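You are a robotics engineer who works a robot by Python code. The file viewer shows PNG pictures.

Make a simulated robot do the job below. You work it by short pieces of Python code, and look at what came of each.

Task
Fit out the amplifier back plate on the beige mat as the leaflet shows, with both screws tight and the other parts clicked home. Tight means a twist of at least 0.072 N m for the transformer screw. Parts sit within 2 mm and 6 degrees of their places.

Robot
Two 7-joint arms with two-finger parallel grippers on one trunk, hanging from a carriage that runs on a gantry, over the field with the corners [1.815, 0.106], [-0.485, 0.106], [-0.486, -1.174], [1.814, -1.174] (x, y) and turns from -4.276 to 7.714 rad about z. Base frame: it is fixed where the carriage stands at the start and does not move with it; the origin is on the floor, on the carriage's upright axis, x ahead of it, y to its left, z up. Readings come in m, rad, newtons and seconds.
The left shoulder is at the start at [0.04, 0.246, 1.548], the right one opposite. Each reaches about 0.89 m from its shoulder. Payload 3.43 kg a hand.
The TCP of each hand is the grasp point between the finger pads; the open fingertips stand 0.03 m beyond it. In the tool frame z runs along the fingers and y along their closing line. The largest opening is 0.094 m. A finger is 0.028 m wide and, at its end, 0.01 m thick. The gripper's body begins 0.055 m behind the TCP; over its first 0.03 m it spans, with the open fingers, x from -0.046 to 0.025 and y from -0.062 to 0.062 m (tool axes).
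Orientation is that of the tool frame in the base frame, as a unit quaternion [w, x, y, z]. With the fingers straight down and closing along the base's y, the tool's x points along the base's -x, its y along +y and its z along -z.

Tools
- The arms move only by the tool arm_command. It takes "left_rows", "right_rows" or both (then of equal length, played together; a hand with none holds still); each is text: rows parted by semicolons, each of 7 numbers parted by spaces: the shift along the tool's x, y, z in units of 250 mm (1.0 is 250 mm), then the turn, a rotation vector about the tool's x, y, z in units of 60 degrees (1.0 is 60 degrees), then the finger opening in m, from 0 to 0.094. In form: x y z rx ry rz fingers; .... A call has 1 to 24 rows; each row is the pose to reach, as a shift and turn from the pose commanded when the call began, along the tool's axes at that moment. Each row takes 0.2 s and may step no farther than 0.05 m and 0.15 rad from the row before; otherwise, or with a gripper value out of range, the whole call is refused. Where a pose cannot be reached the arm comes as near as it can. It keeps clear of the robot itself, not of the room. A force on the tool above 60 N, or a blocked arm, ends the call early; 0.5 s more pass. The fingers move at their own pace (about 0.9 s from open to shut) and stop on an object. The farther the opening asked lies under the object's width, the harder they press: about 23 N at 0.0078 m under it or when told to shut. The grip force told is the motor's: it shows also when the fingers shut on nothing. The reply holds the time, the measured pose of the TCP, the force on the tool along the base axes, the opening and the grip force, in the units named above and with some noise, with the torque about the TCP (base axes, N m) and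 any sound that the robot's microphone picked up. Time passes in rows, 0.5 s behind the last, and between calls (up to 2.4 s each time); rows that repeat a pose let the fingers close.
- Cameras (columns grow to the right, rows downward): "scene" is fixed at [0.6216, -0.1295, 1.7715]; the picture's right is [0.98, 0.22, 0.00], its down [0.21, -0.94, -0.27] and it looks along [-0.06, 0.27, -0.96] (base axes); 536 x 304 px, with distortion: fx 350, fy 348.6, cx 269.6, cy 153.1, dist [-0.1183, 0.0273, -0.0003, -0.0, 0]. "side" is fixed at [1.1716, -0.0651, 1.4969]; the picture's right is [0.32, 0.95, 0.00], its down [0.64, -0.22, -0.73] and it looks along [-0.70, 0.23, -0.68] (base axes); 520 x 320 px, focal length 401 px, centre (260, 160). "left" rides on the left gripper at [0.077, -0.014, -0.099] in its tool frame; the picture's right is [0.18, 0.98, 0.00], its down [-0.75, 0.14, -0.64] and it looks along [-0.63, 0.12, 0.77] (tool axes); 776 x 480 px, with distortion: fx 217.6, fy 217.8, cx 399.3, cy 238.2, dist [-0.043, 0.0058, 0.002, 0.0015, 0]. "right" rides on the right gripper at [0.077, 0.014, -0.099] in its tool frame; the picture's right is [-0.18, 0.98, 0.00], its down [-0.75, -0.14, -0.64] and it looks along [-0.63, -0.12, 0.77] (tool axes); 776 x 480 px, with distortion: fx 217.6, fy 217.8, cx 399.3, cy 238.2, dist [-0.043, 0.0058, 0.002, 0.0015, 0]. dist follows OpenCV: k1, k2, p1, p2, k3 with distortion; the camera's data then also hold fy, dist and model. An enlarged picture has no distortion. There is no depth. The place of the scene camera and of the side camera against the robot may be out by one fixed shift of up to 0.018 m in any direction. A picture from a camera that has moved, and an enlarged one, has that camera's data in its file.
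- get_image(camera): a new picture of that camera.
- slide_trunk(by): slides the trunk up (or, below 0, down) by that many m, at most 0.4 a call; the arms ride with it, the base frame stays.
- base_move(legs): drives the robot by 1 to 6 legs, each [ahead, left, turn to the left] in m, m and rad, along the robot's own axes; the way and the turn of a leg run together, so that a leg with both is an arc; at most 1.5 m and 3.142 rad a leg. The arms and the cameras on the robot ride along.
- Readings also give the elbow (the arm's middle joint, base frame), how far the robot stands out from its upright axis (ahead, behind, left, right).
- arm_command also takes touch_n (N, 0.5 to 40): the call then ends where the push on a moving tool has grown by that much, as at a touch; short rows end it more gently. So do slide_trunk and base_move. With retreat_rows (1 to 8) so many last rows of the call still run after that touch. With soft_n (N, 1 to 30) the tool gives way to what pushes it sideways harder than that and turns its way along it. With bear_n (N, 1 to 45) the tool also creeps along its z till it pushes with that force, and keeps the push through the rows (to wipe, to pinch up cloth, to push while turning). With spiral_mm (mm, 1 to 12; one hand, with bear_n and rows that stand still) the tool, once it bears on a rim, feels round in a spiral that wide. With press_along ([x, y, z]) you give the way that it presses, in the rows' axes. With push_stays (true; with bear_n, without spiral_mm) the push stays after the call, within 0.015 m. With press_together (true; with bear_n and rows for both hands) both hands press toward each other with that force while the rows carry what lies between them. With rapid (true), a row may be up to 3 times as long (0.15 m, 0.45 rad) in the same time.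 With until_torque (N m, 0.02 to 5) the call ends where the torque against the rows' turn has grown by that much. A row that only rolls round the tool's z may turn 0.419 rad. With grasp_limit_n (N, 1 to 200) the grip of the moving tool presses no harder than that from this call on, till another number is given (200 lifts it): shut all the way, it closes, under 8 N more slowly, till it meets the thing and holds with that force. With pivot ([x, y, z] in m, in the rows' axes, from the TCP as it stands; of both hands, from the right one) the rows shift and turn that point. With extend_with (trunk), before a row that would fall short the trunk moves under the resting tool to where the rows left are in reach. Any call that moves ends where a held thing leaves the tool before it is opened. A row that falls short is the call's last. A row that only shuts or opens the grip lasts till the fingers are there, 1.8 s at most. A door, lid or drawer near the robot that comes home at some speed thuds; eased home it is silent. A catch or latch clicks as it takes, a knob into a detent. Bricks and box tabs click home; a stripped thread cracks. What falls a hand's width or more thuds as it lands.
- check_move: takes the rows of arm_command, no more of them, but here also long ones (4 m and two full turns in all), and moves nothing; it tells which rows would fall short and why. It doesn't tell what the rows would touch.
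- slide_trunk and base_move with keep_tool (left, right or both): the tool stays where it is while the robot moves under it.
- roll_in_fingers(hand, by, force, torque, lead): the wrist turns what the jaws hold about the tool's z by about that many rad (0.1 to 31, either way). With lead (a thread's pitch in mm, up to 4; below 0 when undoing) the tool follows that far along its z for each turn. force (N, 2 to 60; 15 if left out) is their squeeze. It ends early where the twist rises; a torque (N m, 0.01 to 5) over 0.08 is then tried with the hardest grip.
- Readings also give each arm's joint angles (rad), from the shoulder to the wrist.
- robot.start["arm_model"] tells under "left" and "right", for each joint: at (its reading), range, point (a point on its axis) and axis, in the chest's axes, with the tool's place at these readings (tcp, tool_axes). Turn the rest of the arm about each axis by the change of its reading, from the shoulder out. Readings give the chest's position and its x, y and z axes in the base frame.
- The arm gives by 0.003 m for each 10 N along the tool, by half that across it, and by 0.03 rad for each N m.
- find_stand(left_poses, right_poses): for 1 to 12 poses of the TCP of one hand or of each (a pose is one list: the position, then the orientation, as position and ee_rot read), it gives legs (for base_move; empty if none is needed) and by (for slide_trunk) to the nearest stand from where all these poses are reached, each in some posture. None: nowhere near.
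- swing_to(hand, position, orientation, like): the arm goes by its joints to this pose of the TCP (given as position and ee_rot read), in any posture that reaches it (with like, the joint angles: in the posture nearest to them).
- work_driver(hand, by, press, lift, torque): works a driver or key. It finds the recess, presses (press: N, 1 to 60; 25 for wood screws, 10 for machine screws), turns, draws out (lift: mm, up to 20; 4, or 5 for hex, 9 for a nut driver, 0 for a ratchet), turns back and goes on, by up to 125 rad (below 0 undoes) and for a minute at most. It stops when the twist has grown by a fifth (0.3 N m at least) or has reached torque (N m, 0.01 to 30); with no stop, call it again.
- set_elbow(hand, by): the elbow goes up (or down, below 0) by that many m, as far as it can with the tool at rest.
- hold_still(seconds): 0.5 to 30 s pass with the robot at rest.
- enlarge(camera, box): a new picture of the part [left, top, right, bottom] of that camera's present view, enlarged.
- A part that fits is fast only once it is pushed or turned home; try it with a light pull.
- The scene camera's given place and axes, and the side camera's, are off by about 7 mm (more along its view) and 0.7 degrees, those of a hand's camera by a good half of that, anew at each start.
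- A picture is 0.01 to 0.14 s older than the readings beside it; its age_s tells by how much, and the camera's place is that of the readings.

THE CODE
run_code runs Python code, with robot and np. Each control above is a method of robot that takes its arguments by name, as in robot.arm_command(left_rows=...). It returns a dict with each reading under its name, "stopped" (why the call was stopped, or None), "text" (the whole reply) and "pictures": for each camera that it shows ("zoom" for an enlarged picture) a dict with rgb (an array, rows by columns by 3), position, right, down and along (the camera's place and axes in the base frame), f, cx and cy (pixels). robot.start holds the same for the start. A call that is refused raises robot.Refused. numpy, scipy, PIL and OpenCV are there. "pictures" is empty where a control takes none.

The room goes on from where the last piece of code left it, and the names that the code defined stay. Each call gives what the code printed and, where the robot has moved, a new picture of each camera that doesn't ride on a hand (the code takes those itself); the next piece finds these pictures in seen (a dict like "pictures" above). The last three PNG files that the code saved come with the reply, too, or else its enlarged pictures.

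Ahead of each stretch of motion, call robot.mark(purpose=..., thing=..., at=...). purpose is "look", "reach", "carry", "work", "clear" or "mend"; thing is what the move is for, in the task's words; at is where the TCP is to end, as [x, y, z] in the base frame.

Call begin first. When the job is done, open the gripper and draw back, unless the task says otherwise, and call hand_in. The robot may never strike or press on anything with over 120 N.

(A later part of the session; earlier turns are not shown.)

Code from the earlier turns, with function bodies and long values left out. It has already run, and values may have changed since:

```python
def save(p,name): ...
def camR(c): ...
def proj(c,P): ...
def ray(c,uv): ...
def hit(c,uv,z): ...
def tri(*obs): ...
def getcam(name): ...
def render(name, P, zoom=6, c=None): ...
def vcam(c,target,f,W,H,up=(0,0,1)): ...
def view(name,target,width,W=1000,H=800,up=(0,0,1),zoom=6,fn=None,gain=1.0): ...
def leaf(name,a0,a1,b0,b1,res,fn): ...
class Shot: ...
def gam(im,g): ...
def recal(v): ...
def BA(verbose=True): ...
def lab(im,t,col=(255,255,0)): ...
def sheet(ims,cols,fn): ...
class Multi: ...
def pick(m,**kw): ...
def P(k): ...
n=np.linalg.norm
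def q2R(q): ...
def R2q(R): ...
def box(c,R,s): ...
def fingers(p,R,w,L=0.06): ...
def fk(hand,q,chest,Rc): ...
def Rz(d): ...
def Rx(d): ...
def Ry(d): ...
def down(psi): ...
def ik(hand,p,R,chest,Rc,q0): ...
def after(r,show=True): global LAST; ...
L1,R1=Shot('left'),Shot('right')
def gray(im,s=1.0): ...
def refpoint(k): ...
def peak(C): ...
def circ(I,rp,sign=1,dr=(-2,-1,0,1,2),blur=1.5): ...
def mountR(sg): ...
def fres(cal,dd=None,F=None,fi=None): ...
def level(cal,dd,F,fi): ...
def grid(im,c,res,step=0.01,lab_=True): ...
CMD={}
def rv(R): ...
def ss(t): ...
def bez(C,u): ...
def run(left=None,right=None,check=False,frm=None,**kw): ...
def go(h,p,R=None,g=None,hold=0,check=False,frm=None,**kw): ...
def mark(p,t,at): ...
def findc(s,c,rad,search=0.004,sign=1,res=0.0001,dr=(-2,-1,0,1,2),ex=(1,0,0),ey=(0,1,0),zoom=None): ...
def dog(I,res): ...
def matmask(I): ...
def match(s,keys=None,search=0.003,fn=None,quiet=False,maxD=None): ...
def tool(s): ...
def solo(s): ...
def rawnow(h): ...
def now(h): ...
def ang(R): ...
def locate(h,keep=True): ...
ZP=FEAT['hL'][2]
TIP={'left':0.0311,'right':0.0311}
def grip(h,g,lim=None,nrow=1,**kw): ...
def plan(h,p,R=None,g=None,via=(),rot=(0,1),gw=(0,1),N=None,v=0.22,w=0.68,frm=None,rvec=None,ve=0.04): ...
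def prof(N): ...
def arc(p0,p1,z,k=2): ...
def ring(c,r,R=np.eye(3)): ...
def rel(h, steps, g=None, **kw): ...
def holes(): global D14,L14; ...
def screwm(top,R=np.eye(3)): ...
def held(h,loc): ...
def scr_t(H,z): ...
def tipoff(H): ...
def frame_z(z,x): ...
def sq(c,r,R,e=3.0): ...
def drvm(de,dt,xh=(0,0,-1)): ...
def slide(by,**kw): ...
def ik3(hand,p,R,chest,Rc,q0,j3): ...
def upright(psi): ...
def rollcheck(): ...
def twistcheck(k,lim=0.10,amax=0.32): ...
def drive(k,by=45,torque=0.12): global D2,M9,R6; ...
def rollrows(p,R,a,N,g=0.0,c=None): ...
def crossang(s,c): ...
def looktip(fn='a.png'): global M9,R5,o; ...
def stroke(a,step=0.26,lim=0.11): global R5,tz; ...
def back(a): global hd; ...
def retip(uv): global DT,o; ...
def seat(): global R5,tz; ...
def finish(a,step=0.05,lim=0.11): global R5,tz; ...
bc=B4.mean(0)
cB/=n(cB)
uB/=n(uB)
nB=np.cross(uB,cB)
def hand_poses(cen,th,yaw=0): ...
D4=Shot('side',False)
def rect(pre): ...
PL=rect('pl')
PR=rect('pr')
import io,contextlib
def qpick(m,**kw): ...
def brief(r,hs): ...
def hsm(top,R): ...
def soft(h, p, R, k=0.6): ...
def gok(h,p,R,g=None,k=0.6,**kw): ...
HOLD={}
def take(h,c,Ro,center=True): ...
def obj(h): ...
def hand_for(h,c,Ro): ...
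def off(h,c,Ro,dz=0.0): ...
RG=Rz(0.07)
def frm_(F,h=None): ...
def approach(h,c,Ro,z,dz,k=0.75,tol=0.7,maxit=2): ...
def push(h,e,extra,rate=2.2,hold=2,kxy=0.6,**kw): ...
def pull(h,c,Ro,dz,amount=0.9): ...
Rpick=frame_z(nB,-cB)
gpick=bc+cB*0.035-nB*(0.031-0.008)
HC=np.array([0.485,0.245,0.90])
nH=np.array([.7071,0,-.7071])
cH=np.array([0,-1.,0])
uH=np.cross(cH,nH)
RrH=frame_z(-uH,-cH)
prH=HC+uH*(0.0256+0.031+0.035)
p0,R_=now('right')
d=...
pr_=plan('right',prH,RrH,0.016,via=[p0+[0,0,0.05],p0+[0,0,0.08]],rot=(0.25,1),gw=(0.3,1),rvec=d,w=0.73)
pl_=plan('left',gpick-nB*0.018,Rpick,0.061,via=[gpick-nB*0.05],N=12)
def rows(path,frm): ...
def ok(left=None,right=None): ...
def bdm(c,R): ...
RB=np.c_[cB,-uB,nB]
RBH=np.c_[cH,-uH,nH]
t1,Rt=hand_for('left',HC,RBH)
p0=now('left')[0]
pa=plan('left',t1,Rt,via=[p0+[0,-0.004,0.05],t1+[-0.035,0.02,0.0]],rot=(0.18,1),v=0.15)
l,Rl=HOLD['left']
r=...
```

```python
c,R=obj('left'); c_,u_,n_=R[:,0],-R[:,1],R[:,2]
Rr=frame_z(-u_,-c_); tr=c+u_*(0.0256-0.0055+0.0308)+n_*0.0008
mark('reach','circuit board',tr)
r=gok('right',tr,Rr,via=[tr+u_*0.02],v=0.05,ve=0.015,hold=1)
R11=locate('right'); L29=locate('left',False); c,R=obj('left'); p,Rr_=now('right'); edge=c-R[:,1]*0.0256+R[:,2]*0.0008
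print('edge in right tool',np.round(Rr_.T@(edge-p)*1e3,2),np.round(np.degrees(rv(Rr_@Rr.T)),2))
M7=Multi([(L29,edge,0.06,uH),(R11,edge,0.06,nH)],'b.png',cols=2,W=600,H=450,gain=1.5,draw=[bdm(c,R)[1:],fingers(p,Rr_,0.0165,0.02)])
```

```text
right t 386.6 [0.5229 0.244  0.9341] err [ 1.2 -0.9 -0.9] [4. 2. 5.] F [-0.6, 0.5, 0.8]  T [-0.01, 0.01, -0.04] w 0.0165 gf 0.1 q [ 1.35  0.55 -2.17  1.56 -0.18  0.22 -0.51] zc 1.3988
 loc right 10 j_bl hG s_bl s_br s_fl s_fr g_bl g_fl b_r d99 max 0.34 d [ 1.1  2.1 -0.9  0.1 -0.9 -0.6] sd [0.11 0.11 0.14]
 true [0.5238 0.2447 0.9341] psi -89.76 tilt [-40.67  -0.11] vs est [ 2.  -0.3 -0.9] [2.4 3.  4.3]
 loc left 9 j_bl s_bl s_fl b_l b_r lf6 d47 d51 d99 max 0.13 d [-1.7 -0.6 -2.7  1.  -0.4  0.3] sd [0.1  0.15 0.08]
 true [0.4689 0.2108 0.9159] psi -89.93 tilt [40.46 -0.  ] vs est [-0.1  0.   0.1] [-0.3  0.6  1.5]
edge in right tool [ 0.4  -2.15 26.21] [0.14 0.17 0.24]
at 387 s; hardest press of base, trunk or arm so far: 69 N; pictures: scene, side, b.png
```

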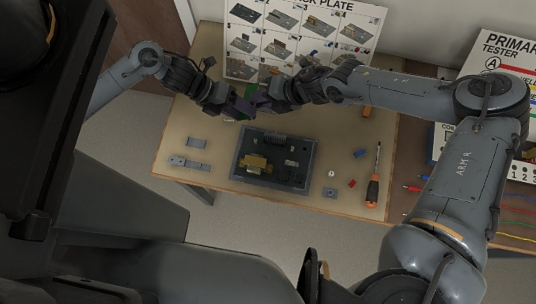

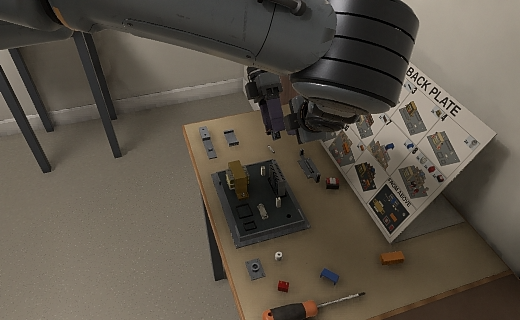

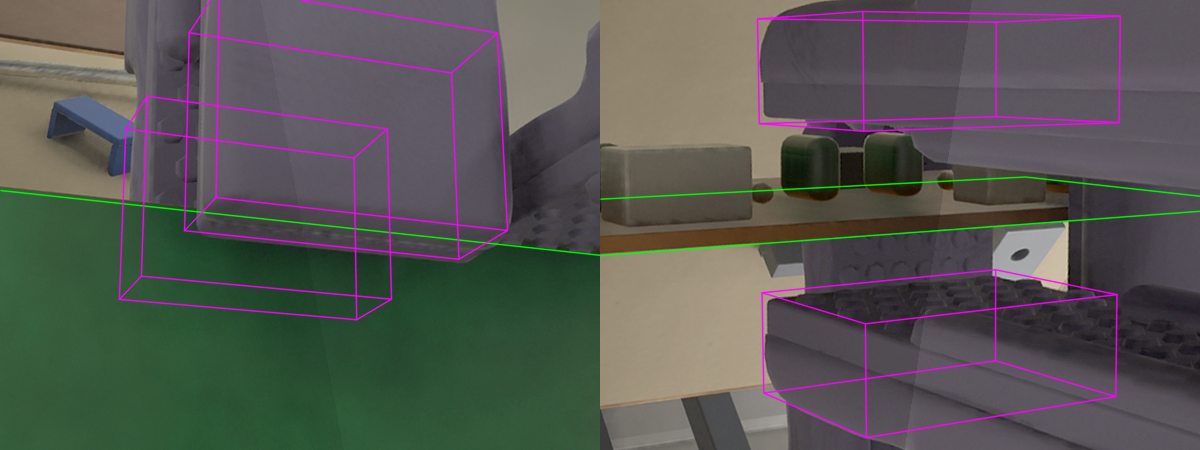

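```python
d=Rr_@np.array([0.2,-1.9,1.2]); r=rel('right',[0.55*d,d])
R11=locate('right',False); p,Rr_=now('right'); l=Rr_.T@(edge-p)*1e3; print('edge in right tool',np.round(l,2))
if abs(l[1])<1.0 and 24.0<l[2]<26.3:
    r=grip('right',0.0,200); print(r['left_mean force'],r['left_grip_width'])
    R11=locate('right',False); L29=locate('left',False); c,R=obj('left'); p,Rr_=now('right')
M7=Multi([(L29,edge,0.11,uH),(R11,edge,0.06,nH)],'b.png',cols=2,W=600,H=450,gain=1.5,draw=[bdm(c,R)[1:]])
```

```text
right t 387.3 [0.5211 0.2456 0.9357] err [-0.5  0.8  1.1] [ 0. -1. -0.] F [-0.1, 0.3, 0.4]  T [-0.02, 0.0, -0.01] w 0.0165 gf 0.0 q [ 1.35  0.54 -2.16  1.55 -0.18  0.22 -0.5 ] zc 1.3988
 loc right 10 j_bl hG s_bl s_br s_fl s_fr g_bl g_fl b_r d99 max 0.35 d [-0.2  1.5  0.1  0.4 -1.6 -0.2] sd [0.1  0.11 0.14]
 true [0.5214 0.2462 0.9343] psi -89.81 tilt [-40.64  -0.09] vs est [-0.2  1.3 -0.3] [-0.4 -0.6 -1. ]
edge in right tool [-1.15 -0.34 24.66]
right t 388.1 [0.5205 0.2442 0.9361] err [-0.8 -2.   1.7] [-0. -1.  1.] F [-0.2, -0.4, 1.1] [-0.02, -0.51, -0.17] T [0.0, 0.0, 0.01] w 0.0008 gf 22.7 q [ 1.35  0.54 -2.16  1.56 -0.18  0.22 -0.5 ] zc 1.3988
[-0.24, 0.34, -0.2] 0.0514
 loc right 10 j_bl hG s_bl s_br s_fl s_fr g_bl g_fl d47 d99 max 0.37 d [-0.1  1.7  0.2  0.4 -1.5 -0.1] sd [0.11 0.12 0.14]
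 true [0.5211 0.2456 0.9348] psi -89.78 tilt [-40.66  -0.13] vs est [-0.2 -0.6  0.5] [-0.5  0.4  0.6]
 loc left 9 j_bl s_bl s_fl b_l b_r lf6 d47 d51 d99 max 0.15 d [-1.9 -0.5 -2.8  1.  -0.4  0.3] sd [0.1  0.15 0.08]
 true [0.4689 0.2108 0.9158] psi -89.92 tilt [40.46  0.  ] vs est [-0.   0.  -0.1] [ 0.1 -0.1  0.1]
at 388 s; hardest press of base, trunk or arm so far: 69 N; pictures: scene, side, b.png
```

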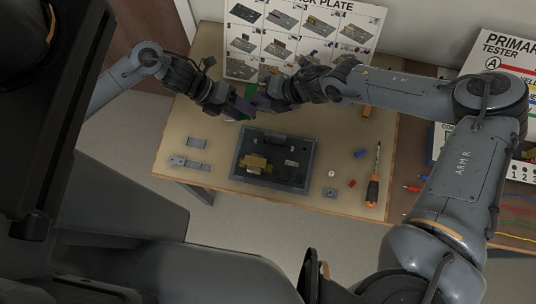

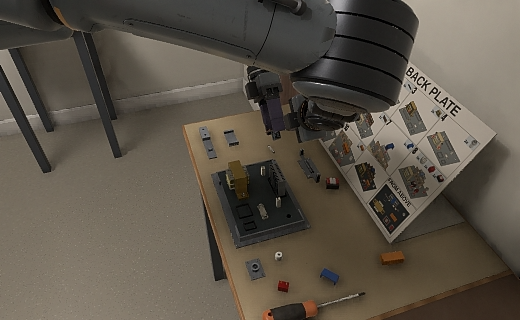

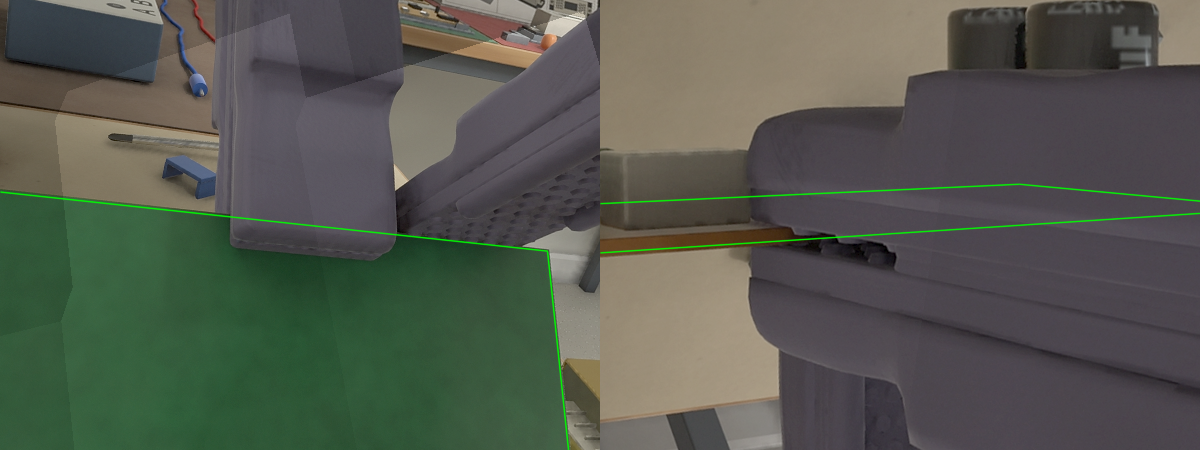

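```python
mark('clear','circuit board',now('left')[0]-nH*0.07)
r=grip('left',0.066)
R11=locate('right',False); L29=locate('left',False)
cm_=c+R[:,2]*0.0008; take('right',cm_,R)
def bdm2(c,R): return box(c,R,[.1076,.0512,.0016])[1:2]
v1=Multi([(L29,c,0.13,uH)],'a.png',cols=1,W=700,H=450,gain=1.5,draw=[bdm2(*obj('right'))])
p0,R_=now('left'); r=go('left',p0-nH*0.07+[-0.02,0,-0.015],R_,via=[p0-nH*0.035],v=0.15,ve=0.08)
BG=np.r_[(PL[0][:2]+PR[0][:2])/2,ZP+0.0256]; RBG=RG@np.c_[[-1.,0,0],[0,0,-1.],[0,-1.,0]]; print(np.linalg.det(RBG))
t1,Rt=hand_for('right',BG+[0,-0.001,0.030],RBG); p0=now('right')[0]
pa=plan('right',t1,Rt,via=[p0+[0.02,-0.01,0.03],t1+[0,-0.012,0.07],t1+[0,-0.012,0.065],t1+[0,-0.006,0.05],t1+[0,-0.003,0.025]],rot=(0,0.62),v=0.15,ve=0.025)
l,Rl=HOLD['right']; print(np.array([np.r_[p+R@(l+Rl@[-.054,.026,0]),p+R@(l+Rl@[0,.026,0]),p+R@(l+Rl@[.054,.026,0])] for p,R,_ in pa])); print(ok(right=pa))
```

```text
left t 388.9 [0.4691 0.2101 0.916 ] err [ 0.2 -0.7  0.2] [-3.  1. -1.] F [-0.6, 0.6, 0.0] [0.24, 0.52, -0.16] T [-0.03, -0.02, 0.03] w 0.066 gf 0.0 q [ 0.52  0.44 -0.83  1.43 -1.12 -0.18 -1.24] zc 1.3988
 loc right 10 j_bl hG s_bl s_br s_fl s_fr g_bl g_fl d47 d99 max 0.34 d [ 0.1  1.8  0.   0.5 -1.6 -0.2] sd [0.11 0.12 0.14]
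 true [0.5214 0.246  0.9346] psi -89.82 tilt [-40.63  -0.09] vs est [ 0.3  0.4 -0.2] [ 0.3 -0.8 -0.7]
 loc left 9 j_bl s_bl s_fl b_l b_r lf6 d47 d51 d99 max 0.22 d [-1.9 -0.5 -2.9  1.  -0.4  0.4] sd [0.1  0.15 0.08]
 true [0.4691 0.2108 0.9158] psi -89.93 tilt [40.46 -0.  ] vs est [0.2 0.1 0. ] [ 0.1  0.1 -0.2]
  in tool [-0.92 -0.13 50.52]
left t 390.7 [0.3995 0.2112 0.9519] err [-0.1  0.4  1.6] [-3. -0. -1.] F [-0.3, -0.7, 0.1]  T [-0.02, 0.0, -0.02] w 0.066 gf 0.0 q [ 0.51  0.59 -0.73  1.54 -1.23 -0.1  -1.2 ] zc 1.3981
1.0
[[0.4716 0.2993 0.881  0.4696 0.2454 0.8819 0.4675 0.1914 0.8827]
 [0.4824 0.2986 0.8814 0.4753 0.2452 0.8841 0.4681 0.1917 0.8869]
 [0.4958 0.2955 0.8812 0.4826 0.2434 0.886  0.4693 0.1913 0.8908]
 [0.5095 0.2904 0.8808 0.4902 0.2404 0.8872 0.4709 0.1904 0.8936]
 [0.5232 0.2836 0.8802 0.498  0.2364 0.8878 0.4728 0.1893 0.8955]
 [0.5367 0.2752 0.8797 0.506  0.2316 0.8882 0.4753 0.1879 0.8966]
 [0.5499 0.2653 0.8794 0.5141 0.2259 0.8883 0.4783 0.1864 0.8971]
 [0.5627 0.2541 0.8794 0.5223 0.2194 0.8882 0.4818 0.1847 0.897 ]
 [0.5749 0.2417 0.8797 0.5304 0.2122 0.888  0.4859 0.1827 0.8963]
 [0.5864 0.2282 0.8803 0.5385 0.2043 0.8877 0.4906 0.1804 0.8951]
 [0.597  0.2137 0.8812 0.5464 0.1958 0.8872 0.4958 0.1778 0.8932]
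 [0.6066 0.1985 0.8821 0.5541 0.1866 0.8864 0.5016 0.1747 0.8907]
 [0.6152 0.1827 0.8828 0.5615 0.177  0.885  0.5079 0.1713 0.8872]
 [0.6227 0.1668 0.8813 0.5687 0.1667 0.8813 0.5147 0.1667 0.8813]
 [0.6261 0.1626 0.8631 0.5721 0.1626 0.8631 0.5181 0.1625 0.8631]
 [0.6264 0.1644 0.8486 0.5724 0.1643 0.8486 0.5184 0.1643 0.8486]
 [0.6264 0.1658 0.8381 0.5724 0.1658 0.8381 0.5184 0.1657 0.8381]
 [0.6264 0.1668 0.8303 0.5724 0.1667 0.8303 0.5184 0.1667 0.8303]
 [0.6264 0.1674 0.8257 0.5724 0.1673 0.8257 0.5184 0.1672 0.8257]
 [0.6264 0.1675 0.8241 0.5724 0.1675 0.8241 0.5184 0.1674 0.8241]]
True
at 391 s; hardest press of base, trunk or arm so far: 69 N; pictures: scene, side, a.png
```

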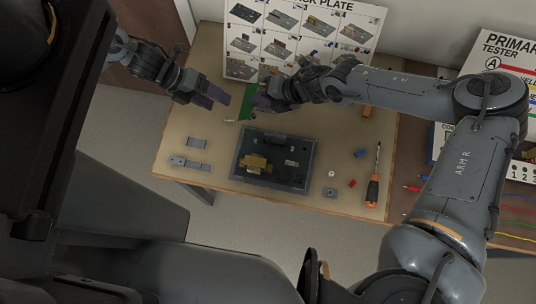

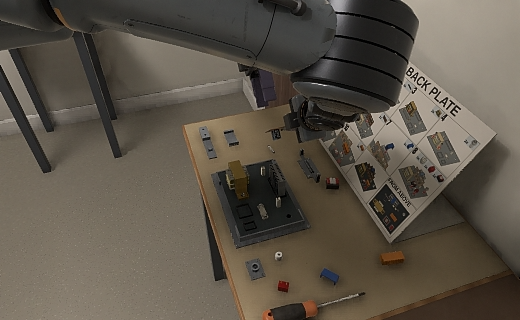

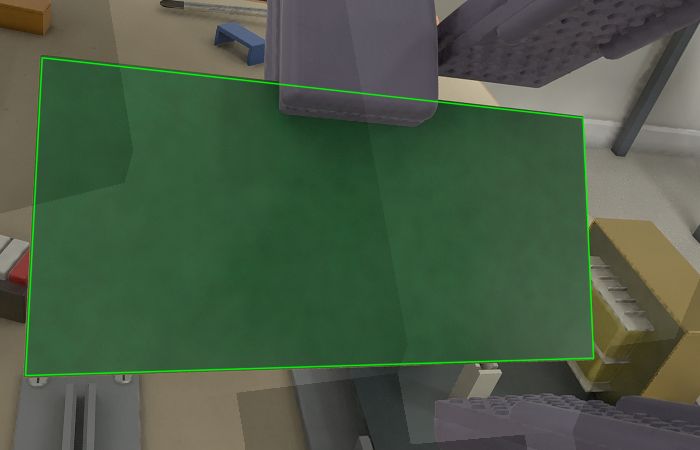

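```python
mark('carry','circuit board',hand_for('right',BG+[0,0,.007],RBG)[0])
r=run(right=pa+[pa[-1]])
R12=locate('right'); L30=locate('left'); D7=Shot('side',False); e=off('right',BG,RBG)
def bdlook(fn='b.png'):
    global M7
    c,R=obj('right'); a=PL[0]; b=PR[0]
    print('  corners',np.round((c+R@[.0538,.0256,0]-BG-RBG@[.0538,.0256,0])*1e3,2),np.round((c+R@[-.0538,.0256,0]-BG-RBG@[-.0538,.0256,0])*1e3,2))
    M7=Multi([(L30,a,0.03),(R12,b,0.03),(D7,b,0.03)],fn,cols=3,W=480,H=480,gain=1.4,draw=[box(c,R,[.1076,.0512,.0016])[:2]])
bdlook()
```

```text
right t 395.1 [0.5725 0.1655 0.9036] err [-0.7 -2.   3. ] [ 3. -4. -2.] F [0.1, 0.3, -0.3]  T [-0.02, -0.02, 0.0] w 0.0007 gf 22.8 q [ 1.3   0.35 -1.97  1.68 -1.11 -0.31  1.36] zc 1.3991
 loc right 17 j_br hG s_bl s_br s_fl s_fr lf1 lf2 lf3 lf4 lf5 lf10 d28 d42 d47 d54 d55 max 0.45 d [-2.9  0.9  1.3 -0.6 -0.4 -0.2] sd [0.07 0.06 0.07]
 true [0.5732 0.1659 0.9035] psi 179.98 tilt [0.4  0.22] vs est [ 0.6  0.4 -0.1] [ 1.2 -2.6  0.2]
 loc left 23 j_bl j_br hG s_bl s_br s_fl s_fr b_l b_r lf5 lf6 d2 d26 d27 d28 d31 d38 d42 d44 d46 d47 d54 d99 max 0.29 d [-2.4 -0.8 -0.7  0.6 -0.4 -0.2] sd [0.07 0.11 0.09]
 true [0.3997 0.2115 0.9512] psi -89.92 tilt [40.47 -0.02] vs est [0.1 0.6 0.9] [-0.7 -0.4  0.2]
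  part off [ 0.22 -2.42 32.88] rot [ 0.22 -0.38 -0.09]
  corners [ 0.39 -2.24 32.53] [ 0.39 -2.41 33.24]
at 395 s; hardest press of base, trunk or arm so far: 69 N; pictures: scene, side, b.png
```

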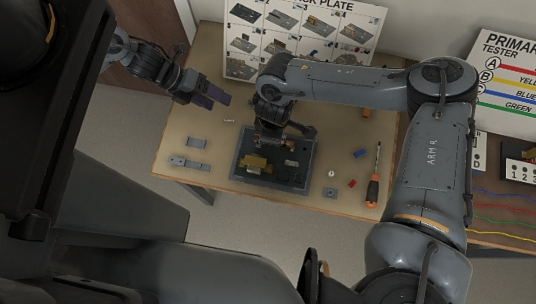

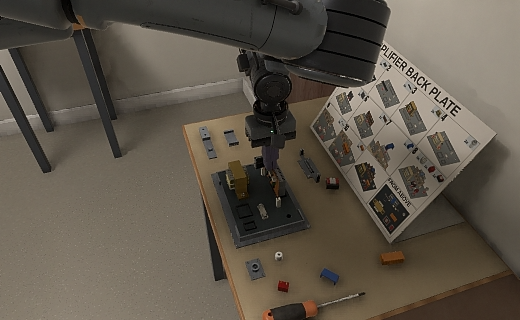

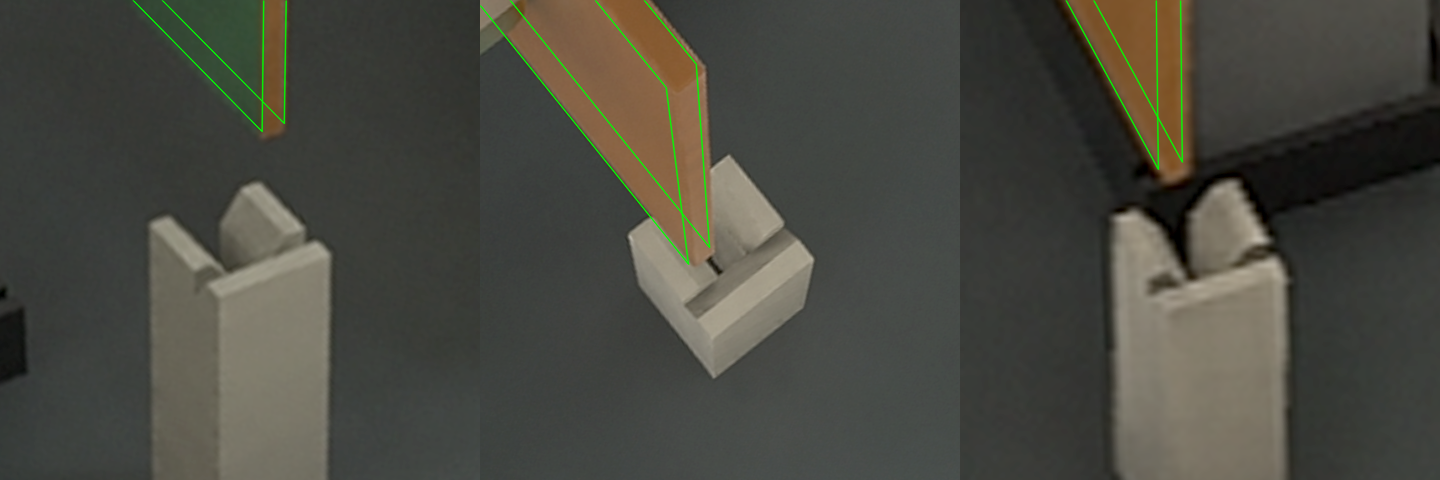

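```python
HOLD['right'][0][:]+=[0.0001,-0.0002,0.0003]; BG[2]=ZP+0.0259
s,e=approach('right',BG,RBG,0.0265,0.0259,k=0.65,tol=1.1)
if n(e[:2])<1.2:
    mark('work','circuit board',hand_for('right',BG+[0,0,.007],RBG)[0])
    r=push('right',e,-6.8,rate=3.0); R12=locate('right',False); e=off('right',BG,RBG,0.0259)
else: R12=s
L30=locate('left',False); D7=Shot('side',False)
c,R=obj('right'); M7=Multi([(L30,c,0.12),(D7,c,0.10)],'b.png',cols=2,W=600,H=600,gain=1.5,draw=[box(c,R,[.108,.0518,.0016])[:1]])
```

```text
right t 395.9 [0.572  0.167  0.8975] err [-1.2 -1.3 -0.3] [-0.  4. -1.] F [0.1, 0.3, 0.2]  T [0.01, -0.05, 0.02] w 0.0007 gf 22.7 q [ 1.29  0.34 -1.97  1.66 -1.09 -0.3   1.34] zc 1.3991
 loc right 15 hG s_bl s_br s_fl s_fr lf1 lf2 lf3 lf4 lf10 d28 d42 d47 d54 d55 max 0.39 d [-1.2  0.5  1.3 -0.5  0.8 -0.2] sd [0.07 0.07 0.08]
 true [0.5722 0.1676 0.8974] psi -179.94 tilt [-0.1   0.05] vs est [-1.  -0.7 -0.4] [ 0.9  2.1 -0.2]
  part off [-1.15 25.28 52.07] rot [ 0.05  0.12 -0.01]
right t 396.4 [0.5722 0.1676 0.898 ] err [-1.  -0.7  0.8] [-0.  5. -1.] F [-0.1, 0.5, 0.2]  T [0.03, 0.02, 0.04] w 0.0007 gf 22.4 q [ 1.29  0.35 -1.97  1.66 -1.09 -0.31  1.34] zc 1.3991
 loc right 15 hG s_bl s_br s_fl s_fr lf1 lf2 lf3 lf4 lf10 d28 d42 d47 d54 d55 max 0.41 d [-2.7  1.8  1.9 -0.8 -0.4  0.4] sd [0.07 0.07 0.08]
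 true [0.5733 0.1679 0.8973] psi -179.97 tilt [-0.11  0.08] vs est [ 0.1 -0.3  0.1] [ 1.4  2.2 -0.7]
  part off [-0.04 25.63 51.95] rot [ 0.08  0.12 -0.04]
 loc left 23 j_bl j_br hG s_bl s_br s_fl s_fr b_l b_r lf5 lf6 d2 d26 d27 d28 d31 d38 d42 d44 d46 d47 d54 d99 max 0.28 d [-2.4 -0.8 -0.7  0.6 -0.4 -0.2] sd [0.07 0.11 0.09]
 true [0.3998 0.2115 0.9512] psi -89.92 tilt [40.48 -0.02] vs est [0.1 0.  0. ] [ 0.1 -0.2 -0. ]
at 396 s; hardest press of base, trunk or arm so far: 69 N; pictures: scene, side, b.png
```

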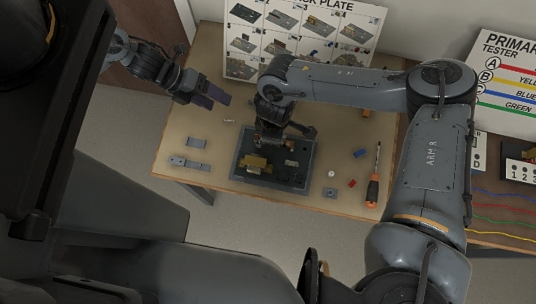

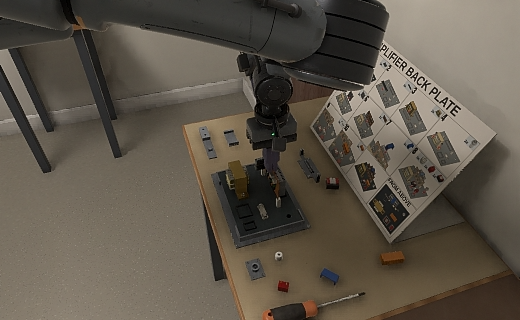

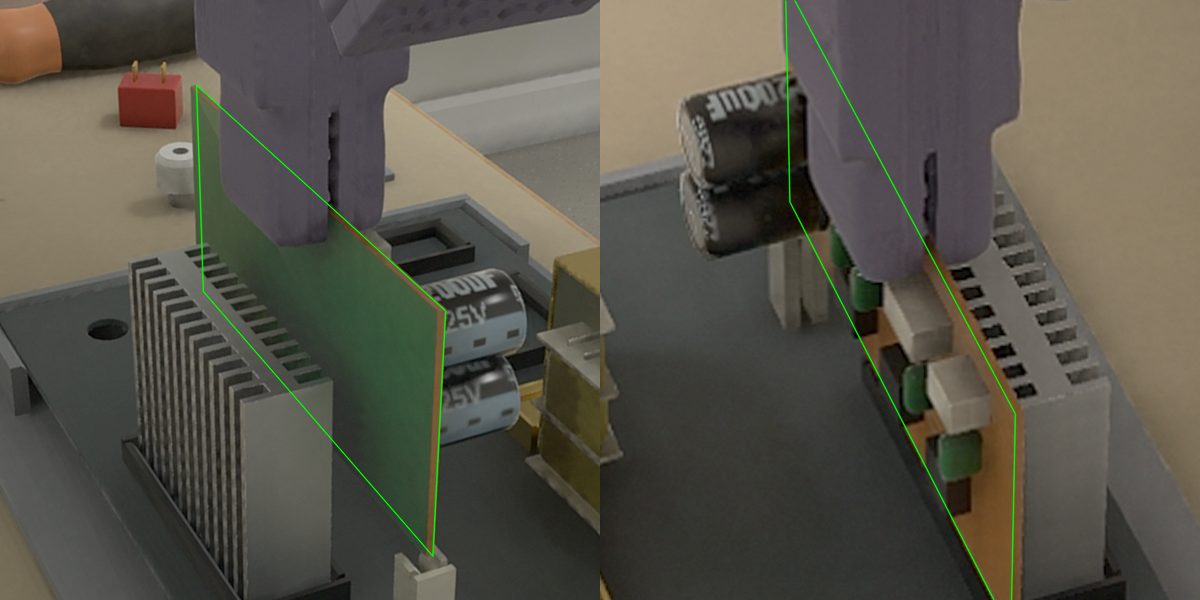

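```python
e=off('right',BG,RBG)
mark('work','circuit board',hand_for('right',BG+[0,0,.007],RBG)[0])
r=push('right',e,-6.6,rate=3.0); R12=locate('right',False); e=off('right',BG,RBG)
L30=locate('left',False); D7=Shot('side',False)
c,R=obj('right'); M7=Multi([(L30,c,0.12),(D7,c,0.10)],'b.png',cols=2,W=500,H=550,gain=1.5,draw=[box(c,R,[.108,.0518,.0016])[:1]])
```

```text
part off [-0.03 -0.27 26.02] rot [ 0.08  0.12 -0.04]
right t 398.5 [0.5724 0.1682 0.8792] err [-0.9  0.1  1.4] [-2.  1. -0.] F [-0.5, 0.4, -0.9] [-0.08, -0.14, -1.0] T [0.02, 0.0, 0.03] w 0.0007 gf 23.0 q [ 1.27  0.33 -2.    1.61 -1.04 -0.3   1.31] zc 1.3988
 loc right 14 hG s_bl s_br s_fl s_fr lf2 lf3 lf4 lf10 d28 d42 d47 d54 d55 max 0.41 d [-0.   1.5  1.8 -0.9  0.1 -0.9] sd [0.06 0.06 0.07]
 true [0.5738 0.1687 0.879 ] psi -179.95 tilt [-0.09  0.07] vs est [0.5 0.6 1.1] [-0.3 -0.4  0.3]
  part off [0.49 0.43 7.72] rot [ 0.07  0.1  -0.02]
 loc left 23 j_bl j_br hG s_bl s_br s_fl s_fr b_l b_r lf5 lf6 d2 d26 d27 d28 d31 d38 d42 d44 d46 d47 d54 d99 max 0.28 d [-2.5 -0.8 -0.6  0.6 -0.4 -0.2] sd [0.07 0.11 0.09]
 true [0.3997 0.2115 0.9513] psi -89.92 tilt [40.47 -0.01] vs est [-0.1  0.   0.1] [0.1 0.1 0.1]
at 399 s; hardest press of base, trunk or arm so far: 69 N; pictures: scene, side, b.png
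```

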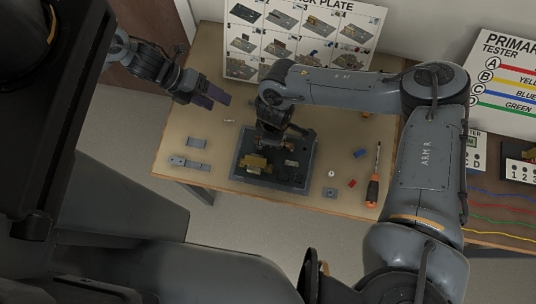

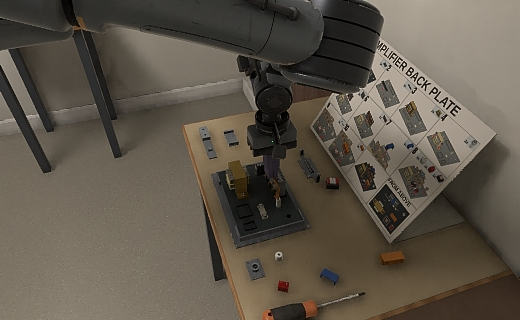

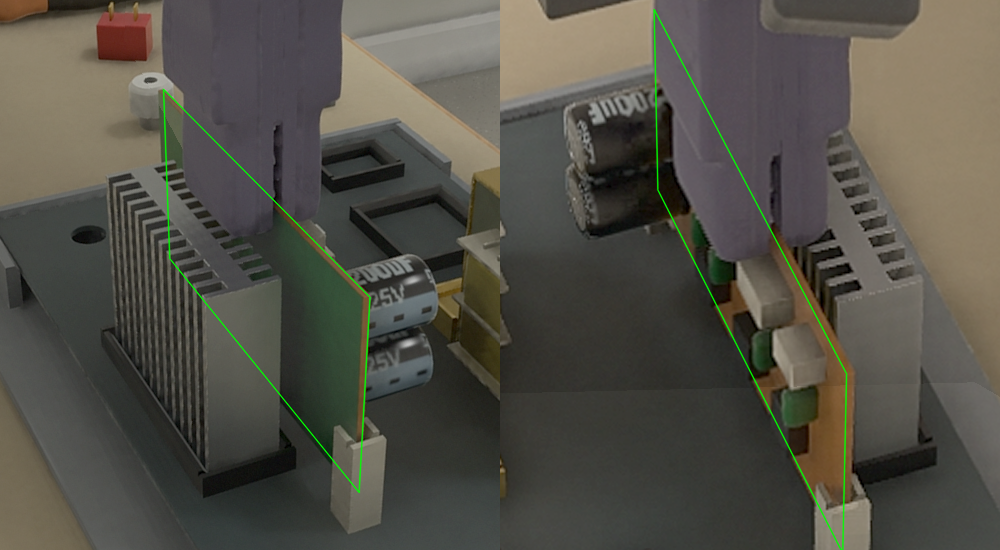

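```python
r=rel('right',[(-0.25,-0.2,-1.0),(-0.35,-0.3,-1.8)])
r=grip('right',0.012)
R12=locate('right',False); L30=locate('left',False); D7=Shot('side',False)
def bdtop(fn='b.png'):
    global M7
    a=BG+[-.054,0,.0259]; b=BG+[.054,0,.0259]
    M7=Multi([(L30,a,0.03),(D7,b,0.03)],fn,cols=2,W=450,H=450,gain=1.5,draw=[box(BG,RBG,[.108,.0518,.0016])[:2]])
bdtop(); print('fingertip over plate',now('right')[0][2]-0.0302-ZP)
```

```text
right t 399.0 [0.5735 0.1686 0.878 ] err [0.1 0.2 0.8] [-4.  1. -1.] F [0.5, -2.4, 4.7]  T [-0.04, -0.07, -0.04] w 0.0007 gf 22.7 q [ 1.27  0.33 -2.    1.61 -1.04 -0.3   1.31] zc 1.3989
right t 400.2 [0.5735 0.1685 0.8781] err [0.1 0.1 1. ] [-3.  1. -1.] F [0.0, -0.7, 0.2] [-0.03, -0.32, 0.0] T [-0.01, 0.0, -0.04] w 0.0115 gf 0.1 q [ 1.27  0.33 -2.    1.61 -1.04 -0.3   1.31] zc 1.3988
 loc right 13 hG s_bl s_br s_fl s_fr lf2 lf3 lf4 lf10 d28 d42 d54 d55 max 0.38 d [-1.   1.4  2.  -0.6  1.   0.6] sd [0.06 0.06 0.07]
 true [0.5737 0.169  0.878 ] psi -179.99 tilt [-0.06  0.04] vs est [0.2 0.6 0.8] [-0.4 -0.4 -0.7]
 loc left 24 j_bl j_br j_fr hG s_bl s_br s_fl s_fr b_l b_r lf5 lf6 d2 d26 d27 d28 d31 d38 d42 d44 d46 d47 d54 d99 max 0.37 d [-2.9 -0.4 -0.9  0.6 -0.2 -0.2] sd [0.07 0.1  0.09]
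 true [0.3997 0.2115 0.9513] psi -89.92 tilt [40.46  0.01] vs est [ 0.  -0.1 -0. ] [ 0.6  0.2 -0. ]
fingertip over plate 0.0532845808986252
at 400 s; hardest press of base, trunk or arm so far: 69 N; pictures: scene, side, b.png
```

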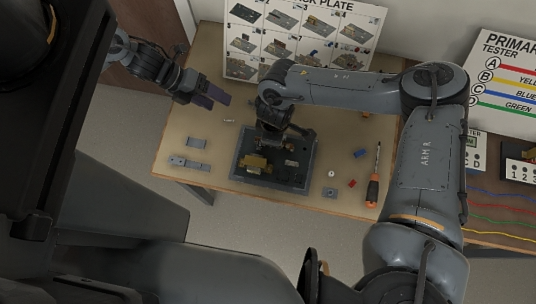

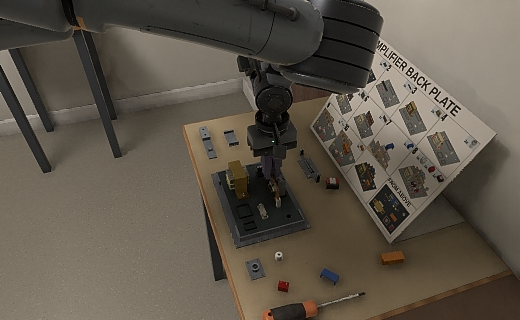

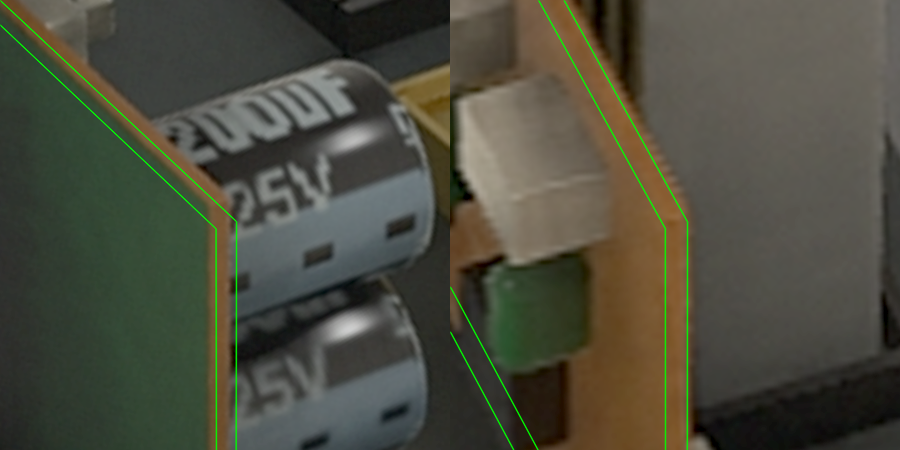

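```python
TIP['right']=0.0314
mark('work','circuit board',now('right')[0]+[0,-0.01,0])
r=rel('right',[(0,-0.2,2.8),(-0.2,-1.5,5.0),(-0.6,-6,5.6),(-1,-9.6,4.8),(-1,-10.2,3.0),(-1,-10.2,1.2),(-1,-10.2,-0.6),(-1,-10.2,-2.0),(-1,-10.2,-2.8),(-1,-10.2,-2.8),(-1,-10.2,-2.8)])
R12=locate('right',False); L30=locate('left',False); D7=Shot('side',False)
bdtop(); print('fingertip over plate',now('right')[0][2]-0.0314-ZP)
```

```text
right t 402.5 [0.5714 0.1582 0.8777] err [-1.3 -0.6  2.5] [ 2.  4. -1.] F [-0.6, -0.9, 10.9] [-0.78, -1.47, 10.8] T [0.07, -0.03, -0.04] w 0.0114 gf 0.1 q [ 1.26  0.33 -2.    1.64 -1.05 -0.33  1.33] zc 1.3988
  >> heard: snap
 loc right 13 hG s_bl s_br s_fl s_fr lf2 lf3 lf4 lf10 d28 d42 d54 d55 max 0.38 d [-2.3  1.1  1.3 -0.7  0.6 -0. ] sd [0.07 0.06 0.08]
 true [0.5718 0.159  0.8777] psi -179.98 tilt [-0.13  0.21] vs est [-0.9  0.2  2.5] [3.  1.2 0.1]
 loc left 23 j_bl j_br hG s_bl s_br s_fl s_fr b_l b_r lf5 lf6 d2 d26 d27 d28 d31 d38 d42 d44 d46 d47 d54 d99 max 0.25 d [-2.4 -0.8 -0.6  0.5 -0.4 -0.2] sd [0.07 0.11 0.09]
 true [0.3997 0.2118 0.9511] psi -89.92 tilt [40.48 -0.01] vs est [-0.   0.4 -0.2] [-0.5 -0.3  0. ]
fingertip over plate 0.05176475132208924
at 403 s; hardest press of base, trunk or arm so far: 69 N; pictures: scene, side, b.png
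```

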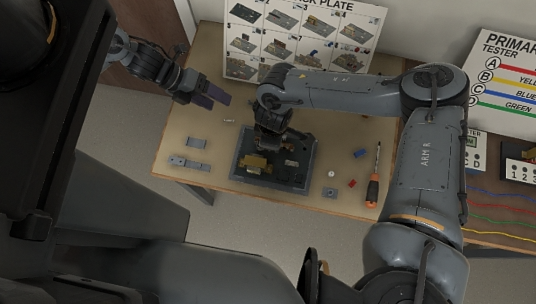

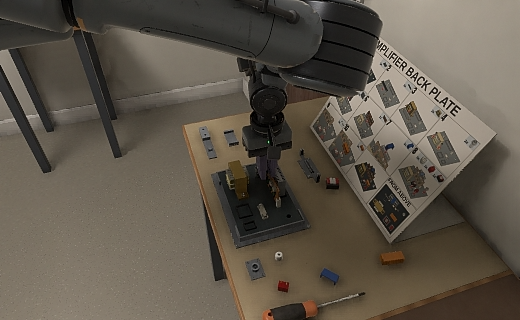

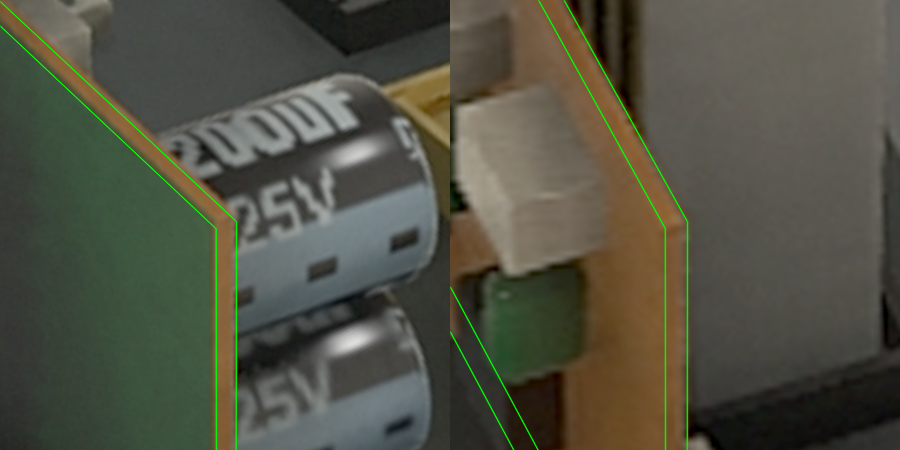

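```python
p0=CMD['right'][0]; t1=np.array([0.6205,BG[1],ZP+0.0475+0.0314])
mark('work','circuit board',t1)
r=go('right',t1,down(180.07),frm=(np.r_[now('right')[0][:2]*0.5+p0[:2]*0.5,p0[2]],CMD['right'][1]),via=[p0+[0,0,0.014],t1+[0,0,0.018],t1+[0,0,0.012]],v=0.08,ve=0.015)
R12=locate('right',False); d=(t1-now('right')[0])*1e3; print(d)
if abs(d[1])>0.6 or abs(d[2])>1.2: r=rel('right',[0.7*d*[0,1,1]]); R12=locate('right',False); d=(t1-now('right')[0])*1e3; print(d)
if abs(d[1])<0.9 and abs(d[2])<1.5:
    r=grip('right',0.0,12); z0=locate('right',False) and now('right')[0][2]
    r=rel('right',[(0,0,1.0),(0,0,1.7),(0,0,1.7),(0,0,1.7)]); R12=locate('right',False); print('rose',(now('right')[0][2]-z0)*1e3)
L30=locate('left',False); D7=Shot('side',False); bdtop()
```

```text
right t 404.1 [0.6196 0.1666 0.8732] err [-0.9 -1.9 -0.2] [-1.  3. -1.] F [0.2, -0.8, 3.8]  T [-0.06, 0.01, 0.02] w 0.0121 gf 0.5 q [ 1.26  0.45 -2.02  1.67 -1.01 -0.33  1.23] zc 1.3989
 loc right 15 j_br j_fr s_bl s_br s_fl s_fr lf3 lf4 lf5 lf10 d26 d28 d42 d54 d55 max 0.11 d [-1.8  2.   1.3 -1.  -0.2  0.3] sd [0.06 0.06 0.07]
 true [0.6204 0.1676 0.8729] psi -179.99 tilt [-0.03  0.05] vs est [-0.1 -0.9 -0.5] [ 0.8  0.5 -1.1]
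[0.09   0.8608 0.5076]
right t 404.5 [0.6196 0.1665 0.8732] err [-0.8 -1.7 -0.1] [-2.  2.  0.] F [1.9, -1.2, 3.8]  T [-0.04, 0.0, 0.0] w 0.0121 gf 0.2 q [ 1.26  0.45 -2.02  1.67 -1.01 -0.33  1.23] zc 1.3988
 loc right 15 j_br j_fr s_bl s_br s_fl s_fr lf3 lf4 lf5 lf10 d26 d28 d42 d54 d55 max 0.12 d [-1.2  1.8  1.4 -1.  -0.2  0.3] sd [0.06 0.06 0.07]
 true [0.6204 0.1676 0.8728] psi -179.98 tilt [-0.04  0.02] vs est [-0.  -0.6 -0.4] [-0.5  0.1  0.2]
[0.1186 0.8474 0.5902]
right t 405.5 [0.6186 0.168  0.873 ] err [-1.8  0.4  0.1] [-6.  0. -1.] F [-0.1, -1.4, 3.2] [0.78, -1.06, 3.51] T [-0.03, -0.01, -0.06] w 0.0006 gf 23.5 q [ 1.26  0.45 -2.02  1.66 -1.01 -0.32  1.23] zc 1.3988
 loc right 15 j_br j_fr s_bl s_br s_fl s_fr lf3 lf4 lf5 lf10 d26 d28 d42 d54 d55 max 0.14 d [-0.8  1.   1.6  0.2 -0.7 -0.6] sd [0.06 0.06 0.06]
 true [0.6197 0.1682 0.873 ] psi -179.99 tilt [ 0.04 -0.23] vs est [-0.7  0.6  0.2] [-4.3 -1.3 -0.1]
right t 406.4 [0.6186 0.1679 0.873 ] err [-1.1 -0.3 -1.7] [-1.  2. -1.] F [-2.4, -0.4, -2.5] [-2.22, 0.26, -3.17] T [0.01, 0.01, -0.04] w 0.0005 gf 23.3 q [ 1.27  0.44 -2.04  1.66 -1.   -0.31  1.24] zc 1.3993
 loc right 15 j_br j_fr s_bl s_br s_fl s_fr lf3 lf4 lf5 lf10 d26 d28 d42 d54 d55 max 0.10 d [-0.8  1.   1.5  0.2 -0.8 -0.6] sd [0.06 0.06 0.06]
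 true [0.6197 0.1682 0.873 ] psi 179.96 tilt [ 0.02 -0.18] vs est [-0.  -0.1 -1.7] [ 0.8  0.3 -1. ]
rose 0.012874657766892561
 loc left 25 j_bl j_br hG s_bl s_br s_fl s_fr g_bl g_fl b_l b_r lf5 lf6 d2 d26 d27 d28 d31 d38 d42 d44 d46 d47 d54 d99 max 0.26 d [-2.5 -0.8 -0.7  0.5 -0.4 -0.3] sd [0.06 0.1  0.09]
 true [0.3992 0.2114 0.9513] psi -89.92 tilt [40.46 -0.03] vs est [-0.5 -0.5  0.2] [-0.4  0.4 -0.1]
at 406 s; hardest press of base, trunk or arm so far: 69 N; pictures: scene, side, b.png
```

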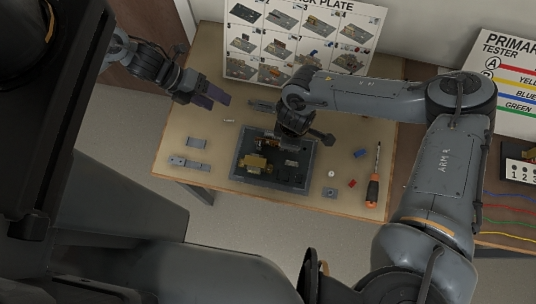

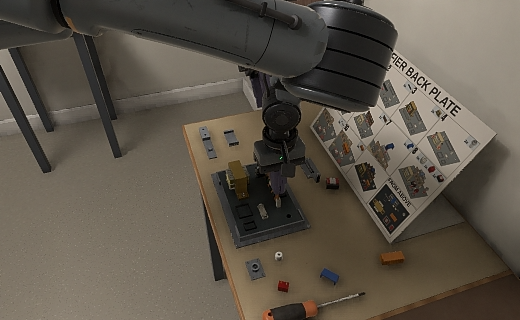

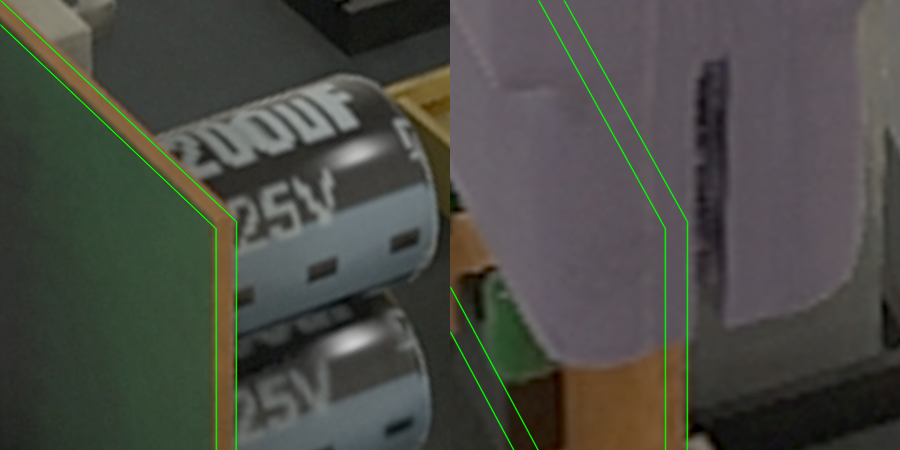

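```python
mark('clear','circuit board',now('right')[0]+[0,0,0.03])
r=grip('right',0.012)
C_=dict(clip=[0.8215,0.204,0.787],grom=[0.7505,0.124,0.789],sw=[0.8125,0.111,0.787],term=[0.595,0.321,0.787],cov=[0.824,0.345,0.787],fuse=[0.424,0.223,0.782])
M13=Multi([(s,C_[k],0.05,(0,1,0) if s is R1 else (0,0,1)) for s in(R1,D4) for k in('clip','grom','sw')],'a.png',W=480,H=430,cols=3,gain=1.5)
M14=Multi([(s,C_[k],0.06,(0,1,0) if s is R1 else (0,0,1)) for s in(R1,D4) for k in('term','cov','fuse')],'b.png',W=480,H=450,cols=3,gain=1.7)
```

```text
right t 407.2 [0.62   0.1678 0.8742] err [ 0.3 -0.4  1.2] [-1.  2.  0.] F [1.1, -0.4, -0.8] [-1.25, 0.52, -1.58] T [0.02, 0.01, 0.02] w 0.0116 gf 0.1 q [ 1.27  0.45 -2.04  1.66 -1.   -0.31  1.24] zc 1.3994
at 407 s; hardest press of base, trunk or arm so far: 69 N; pictures: scene, side, a.png, b.png
```

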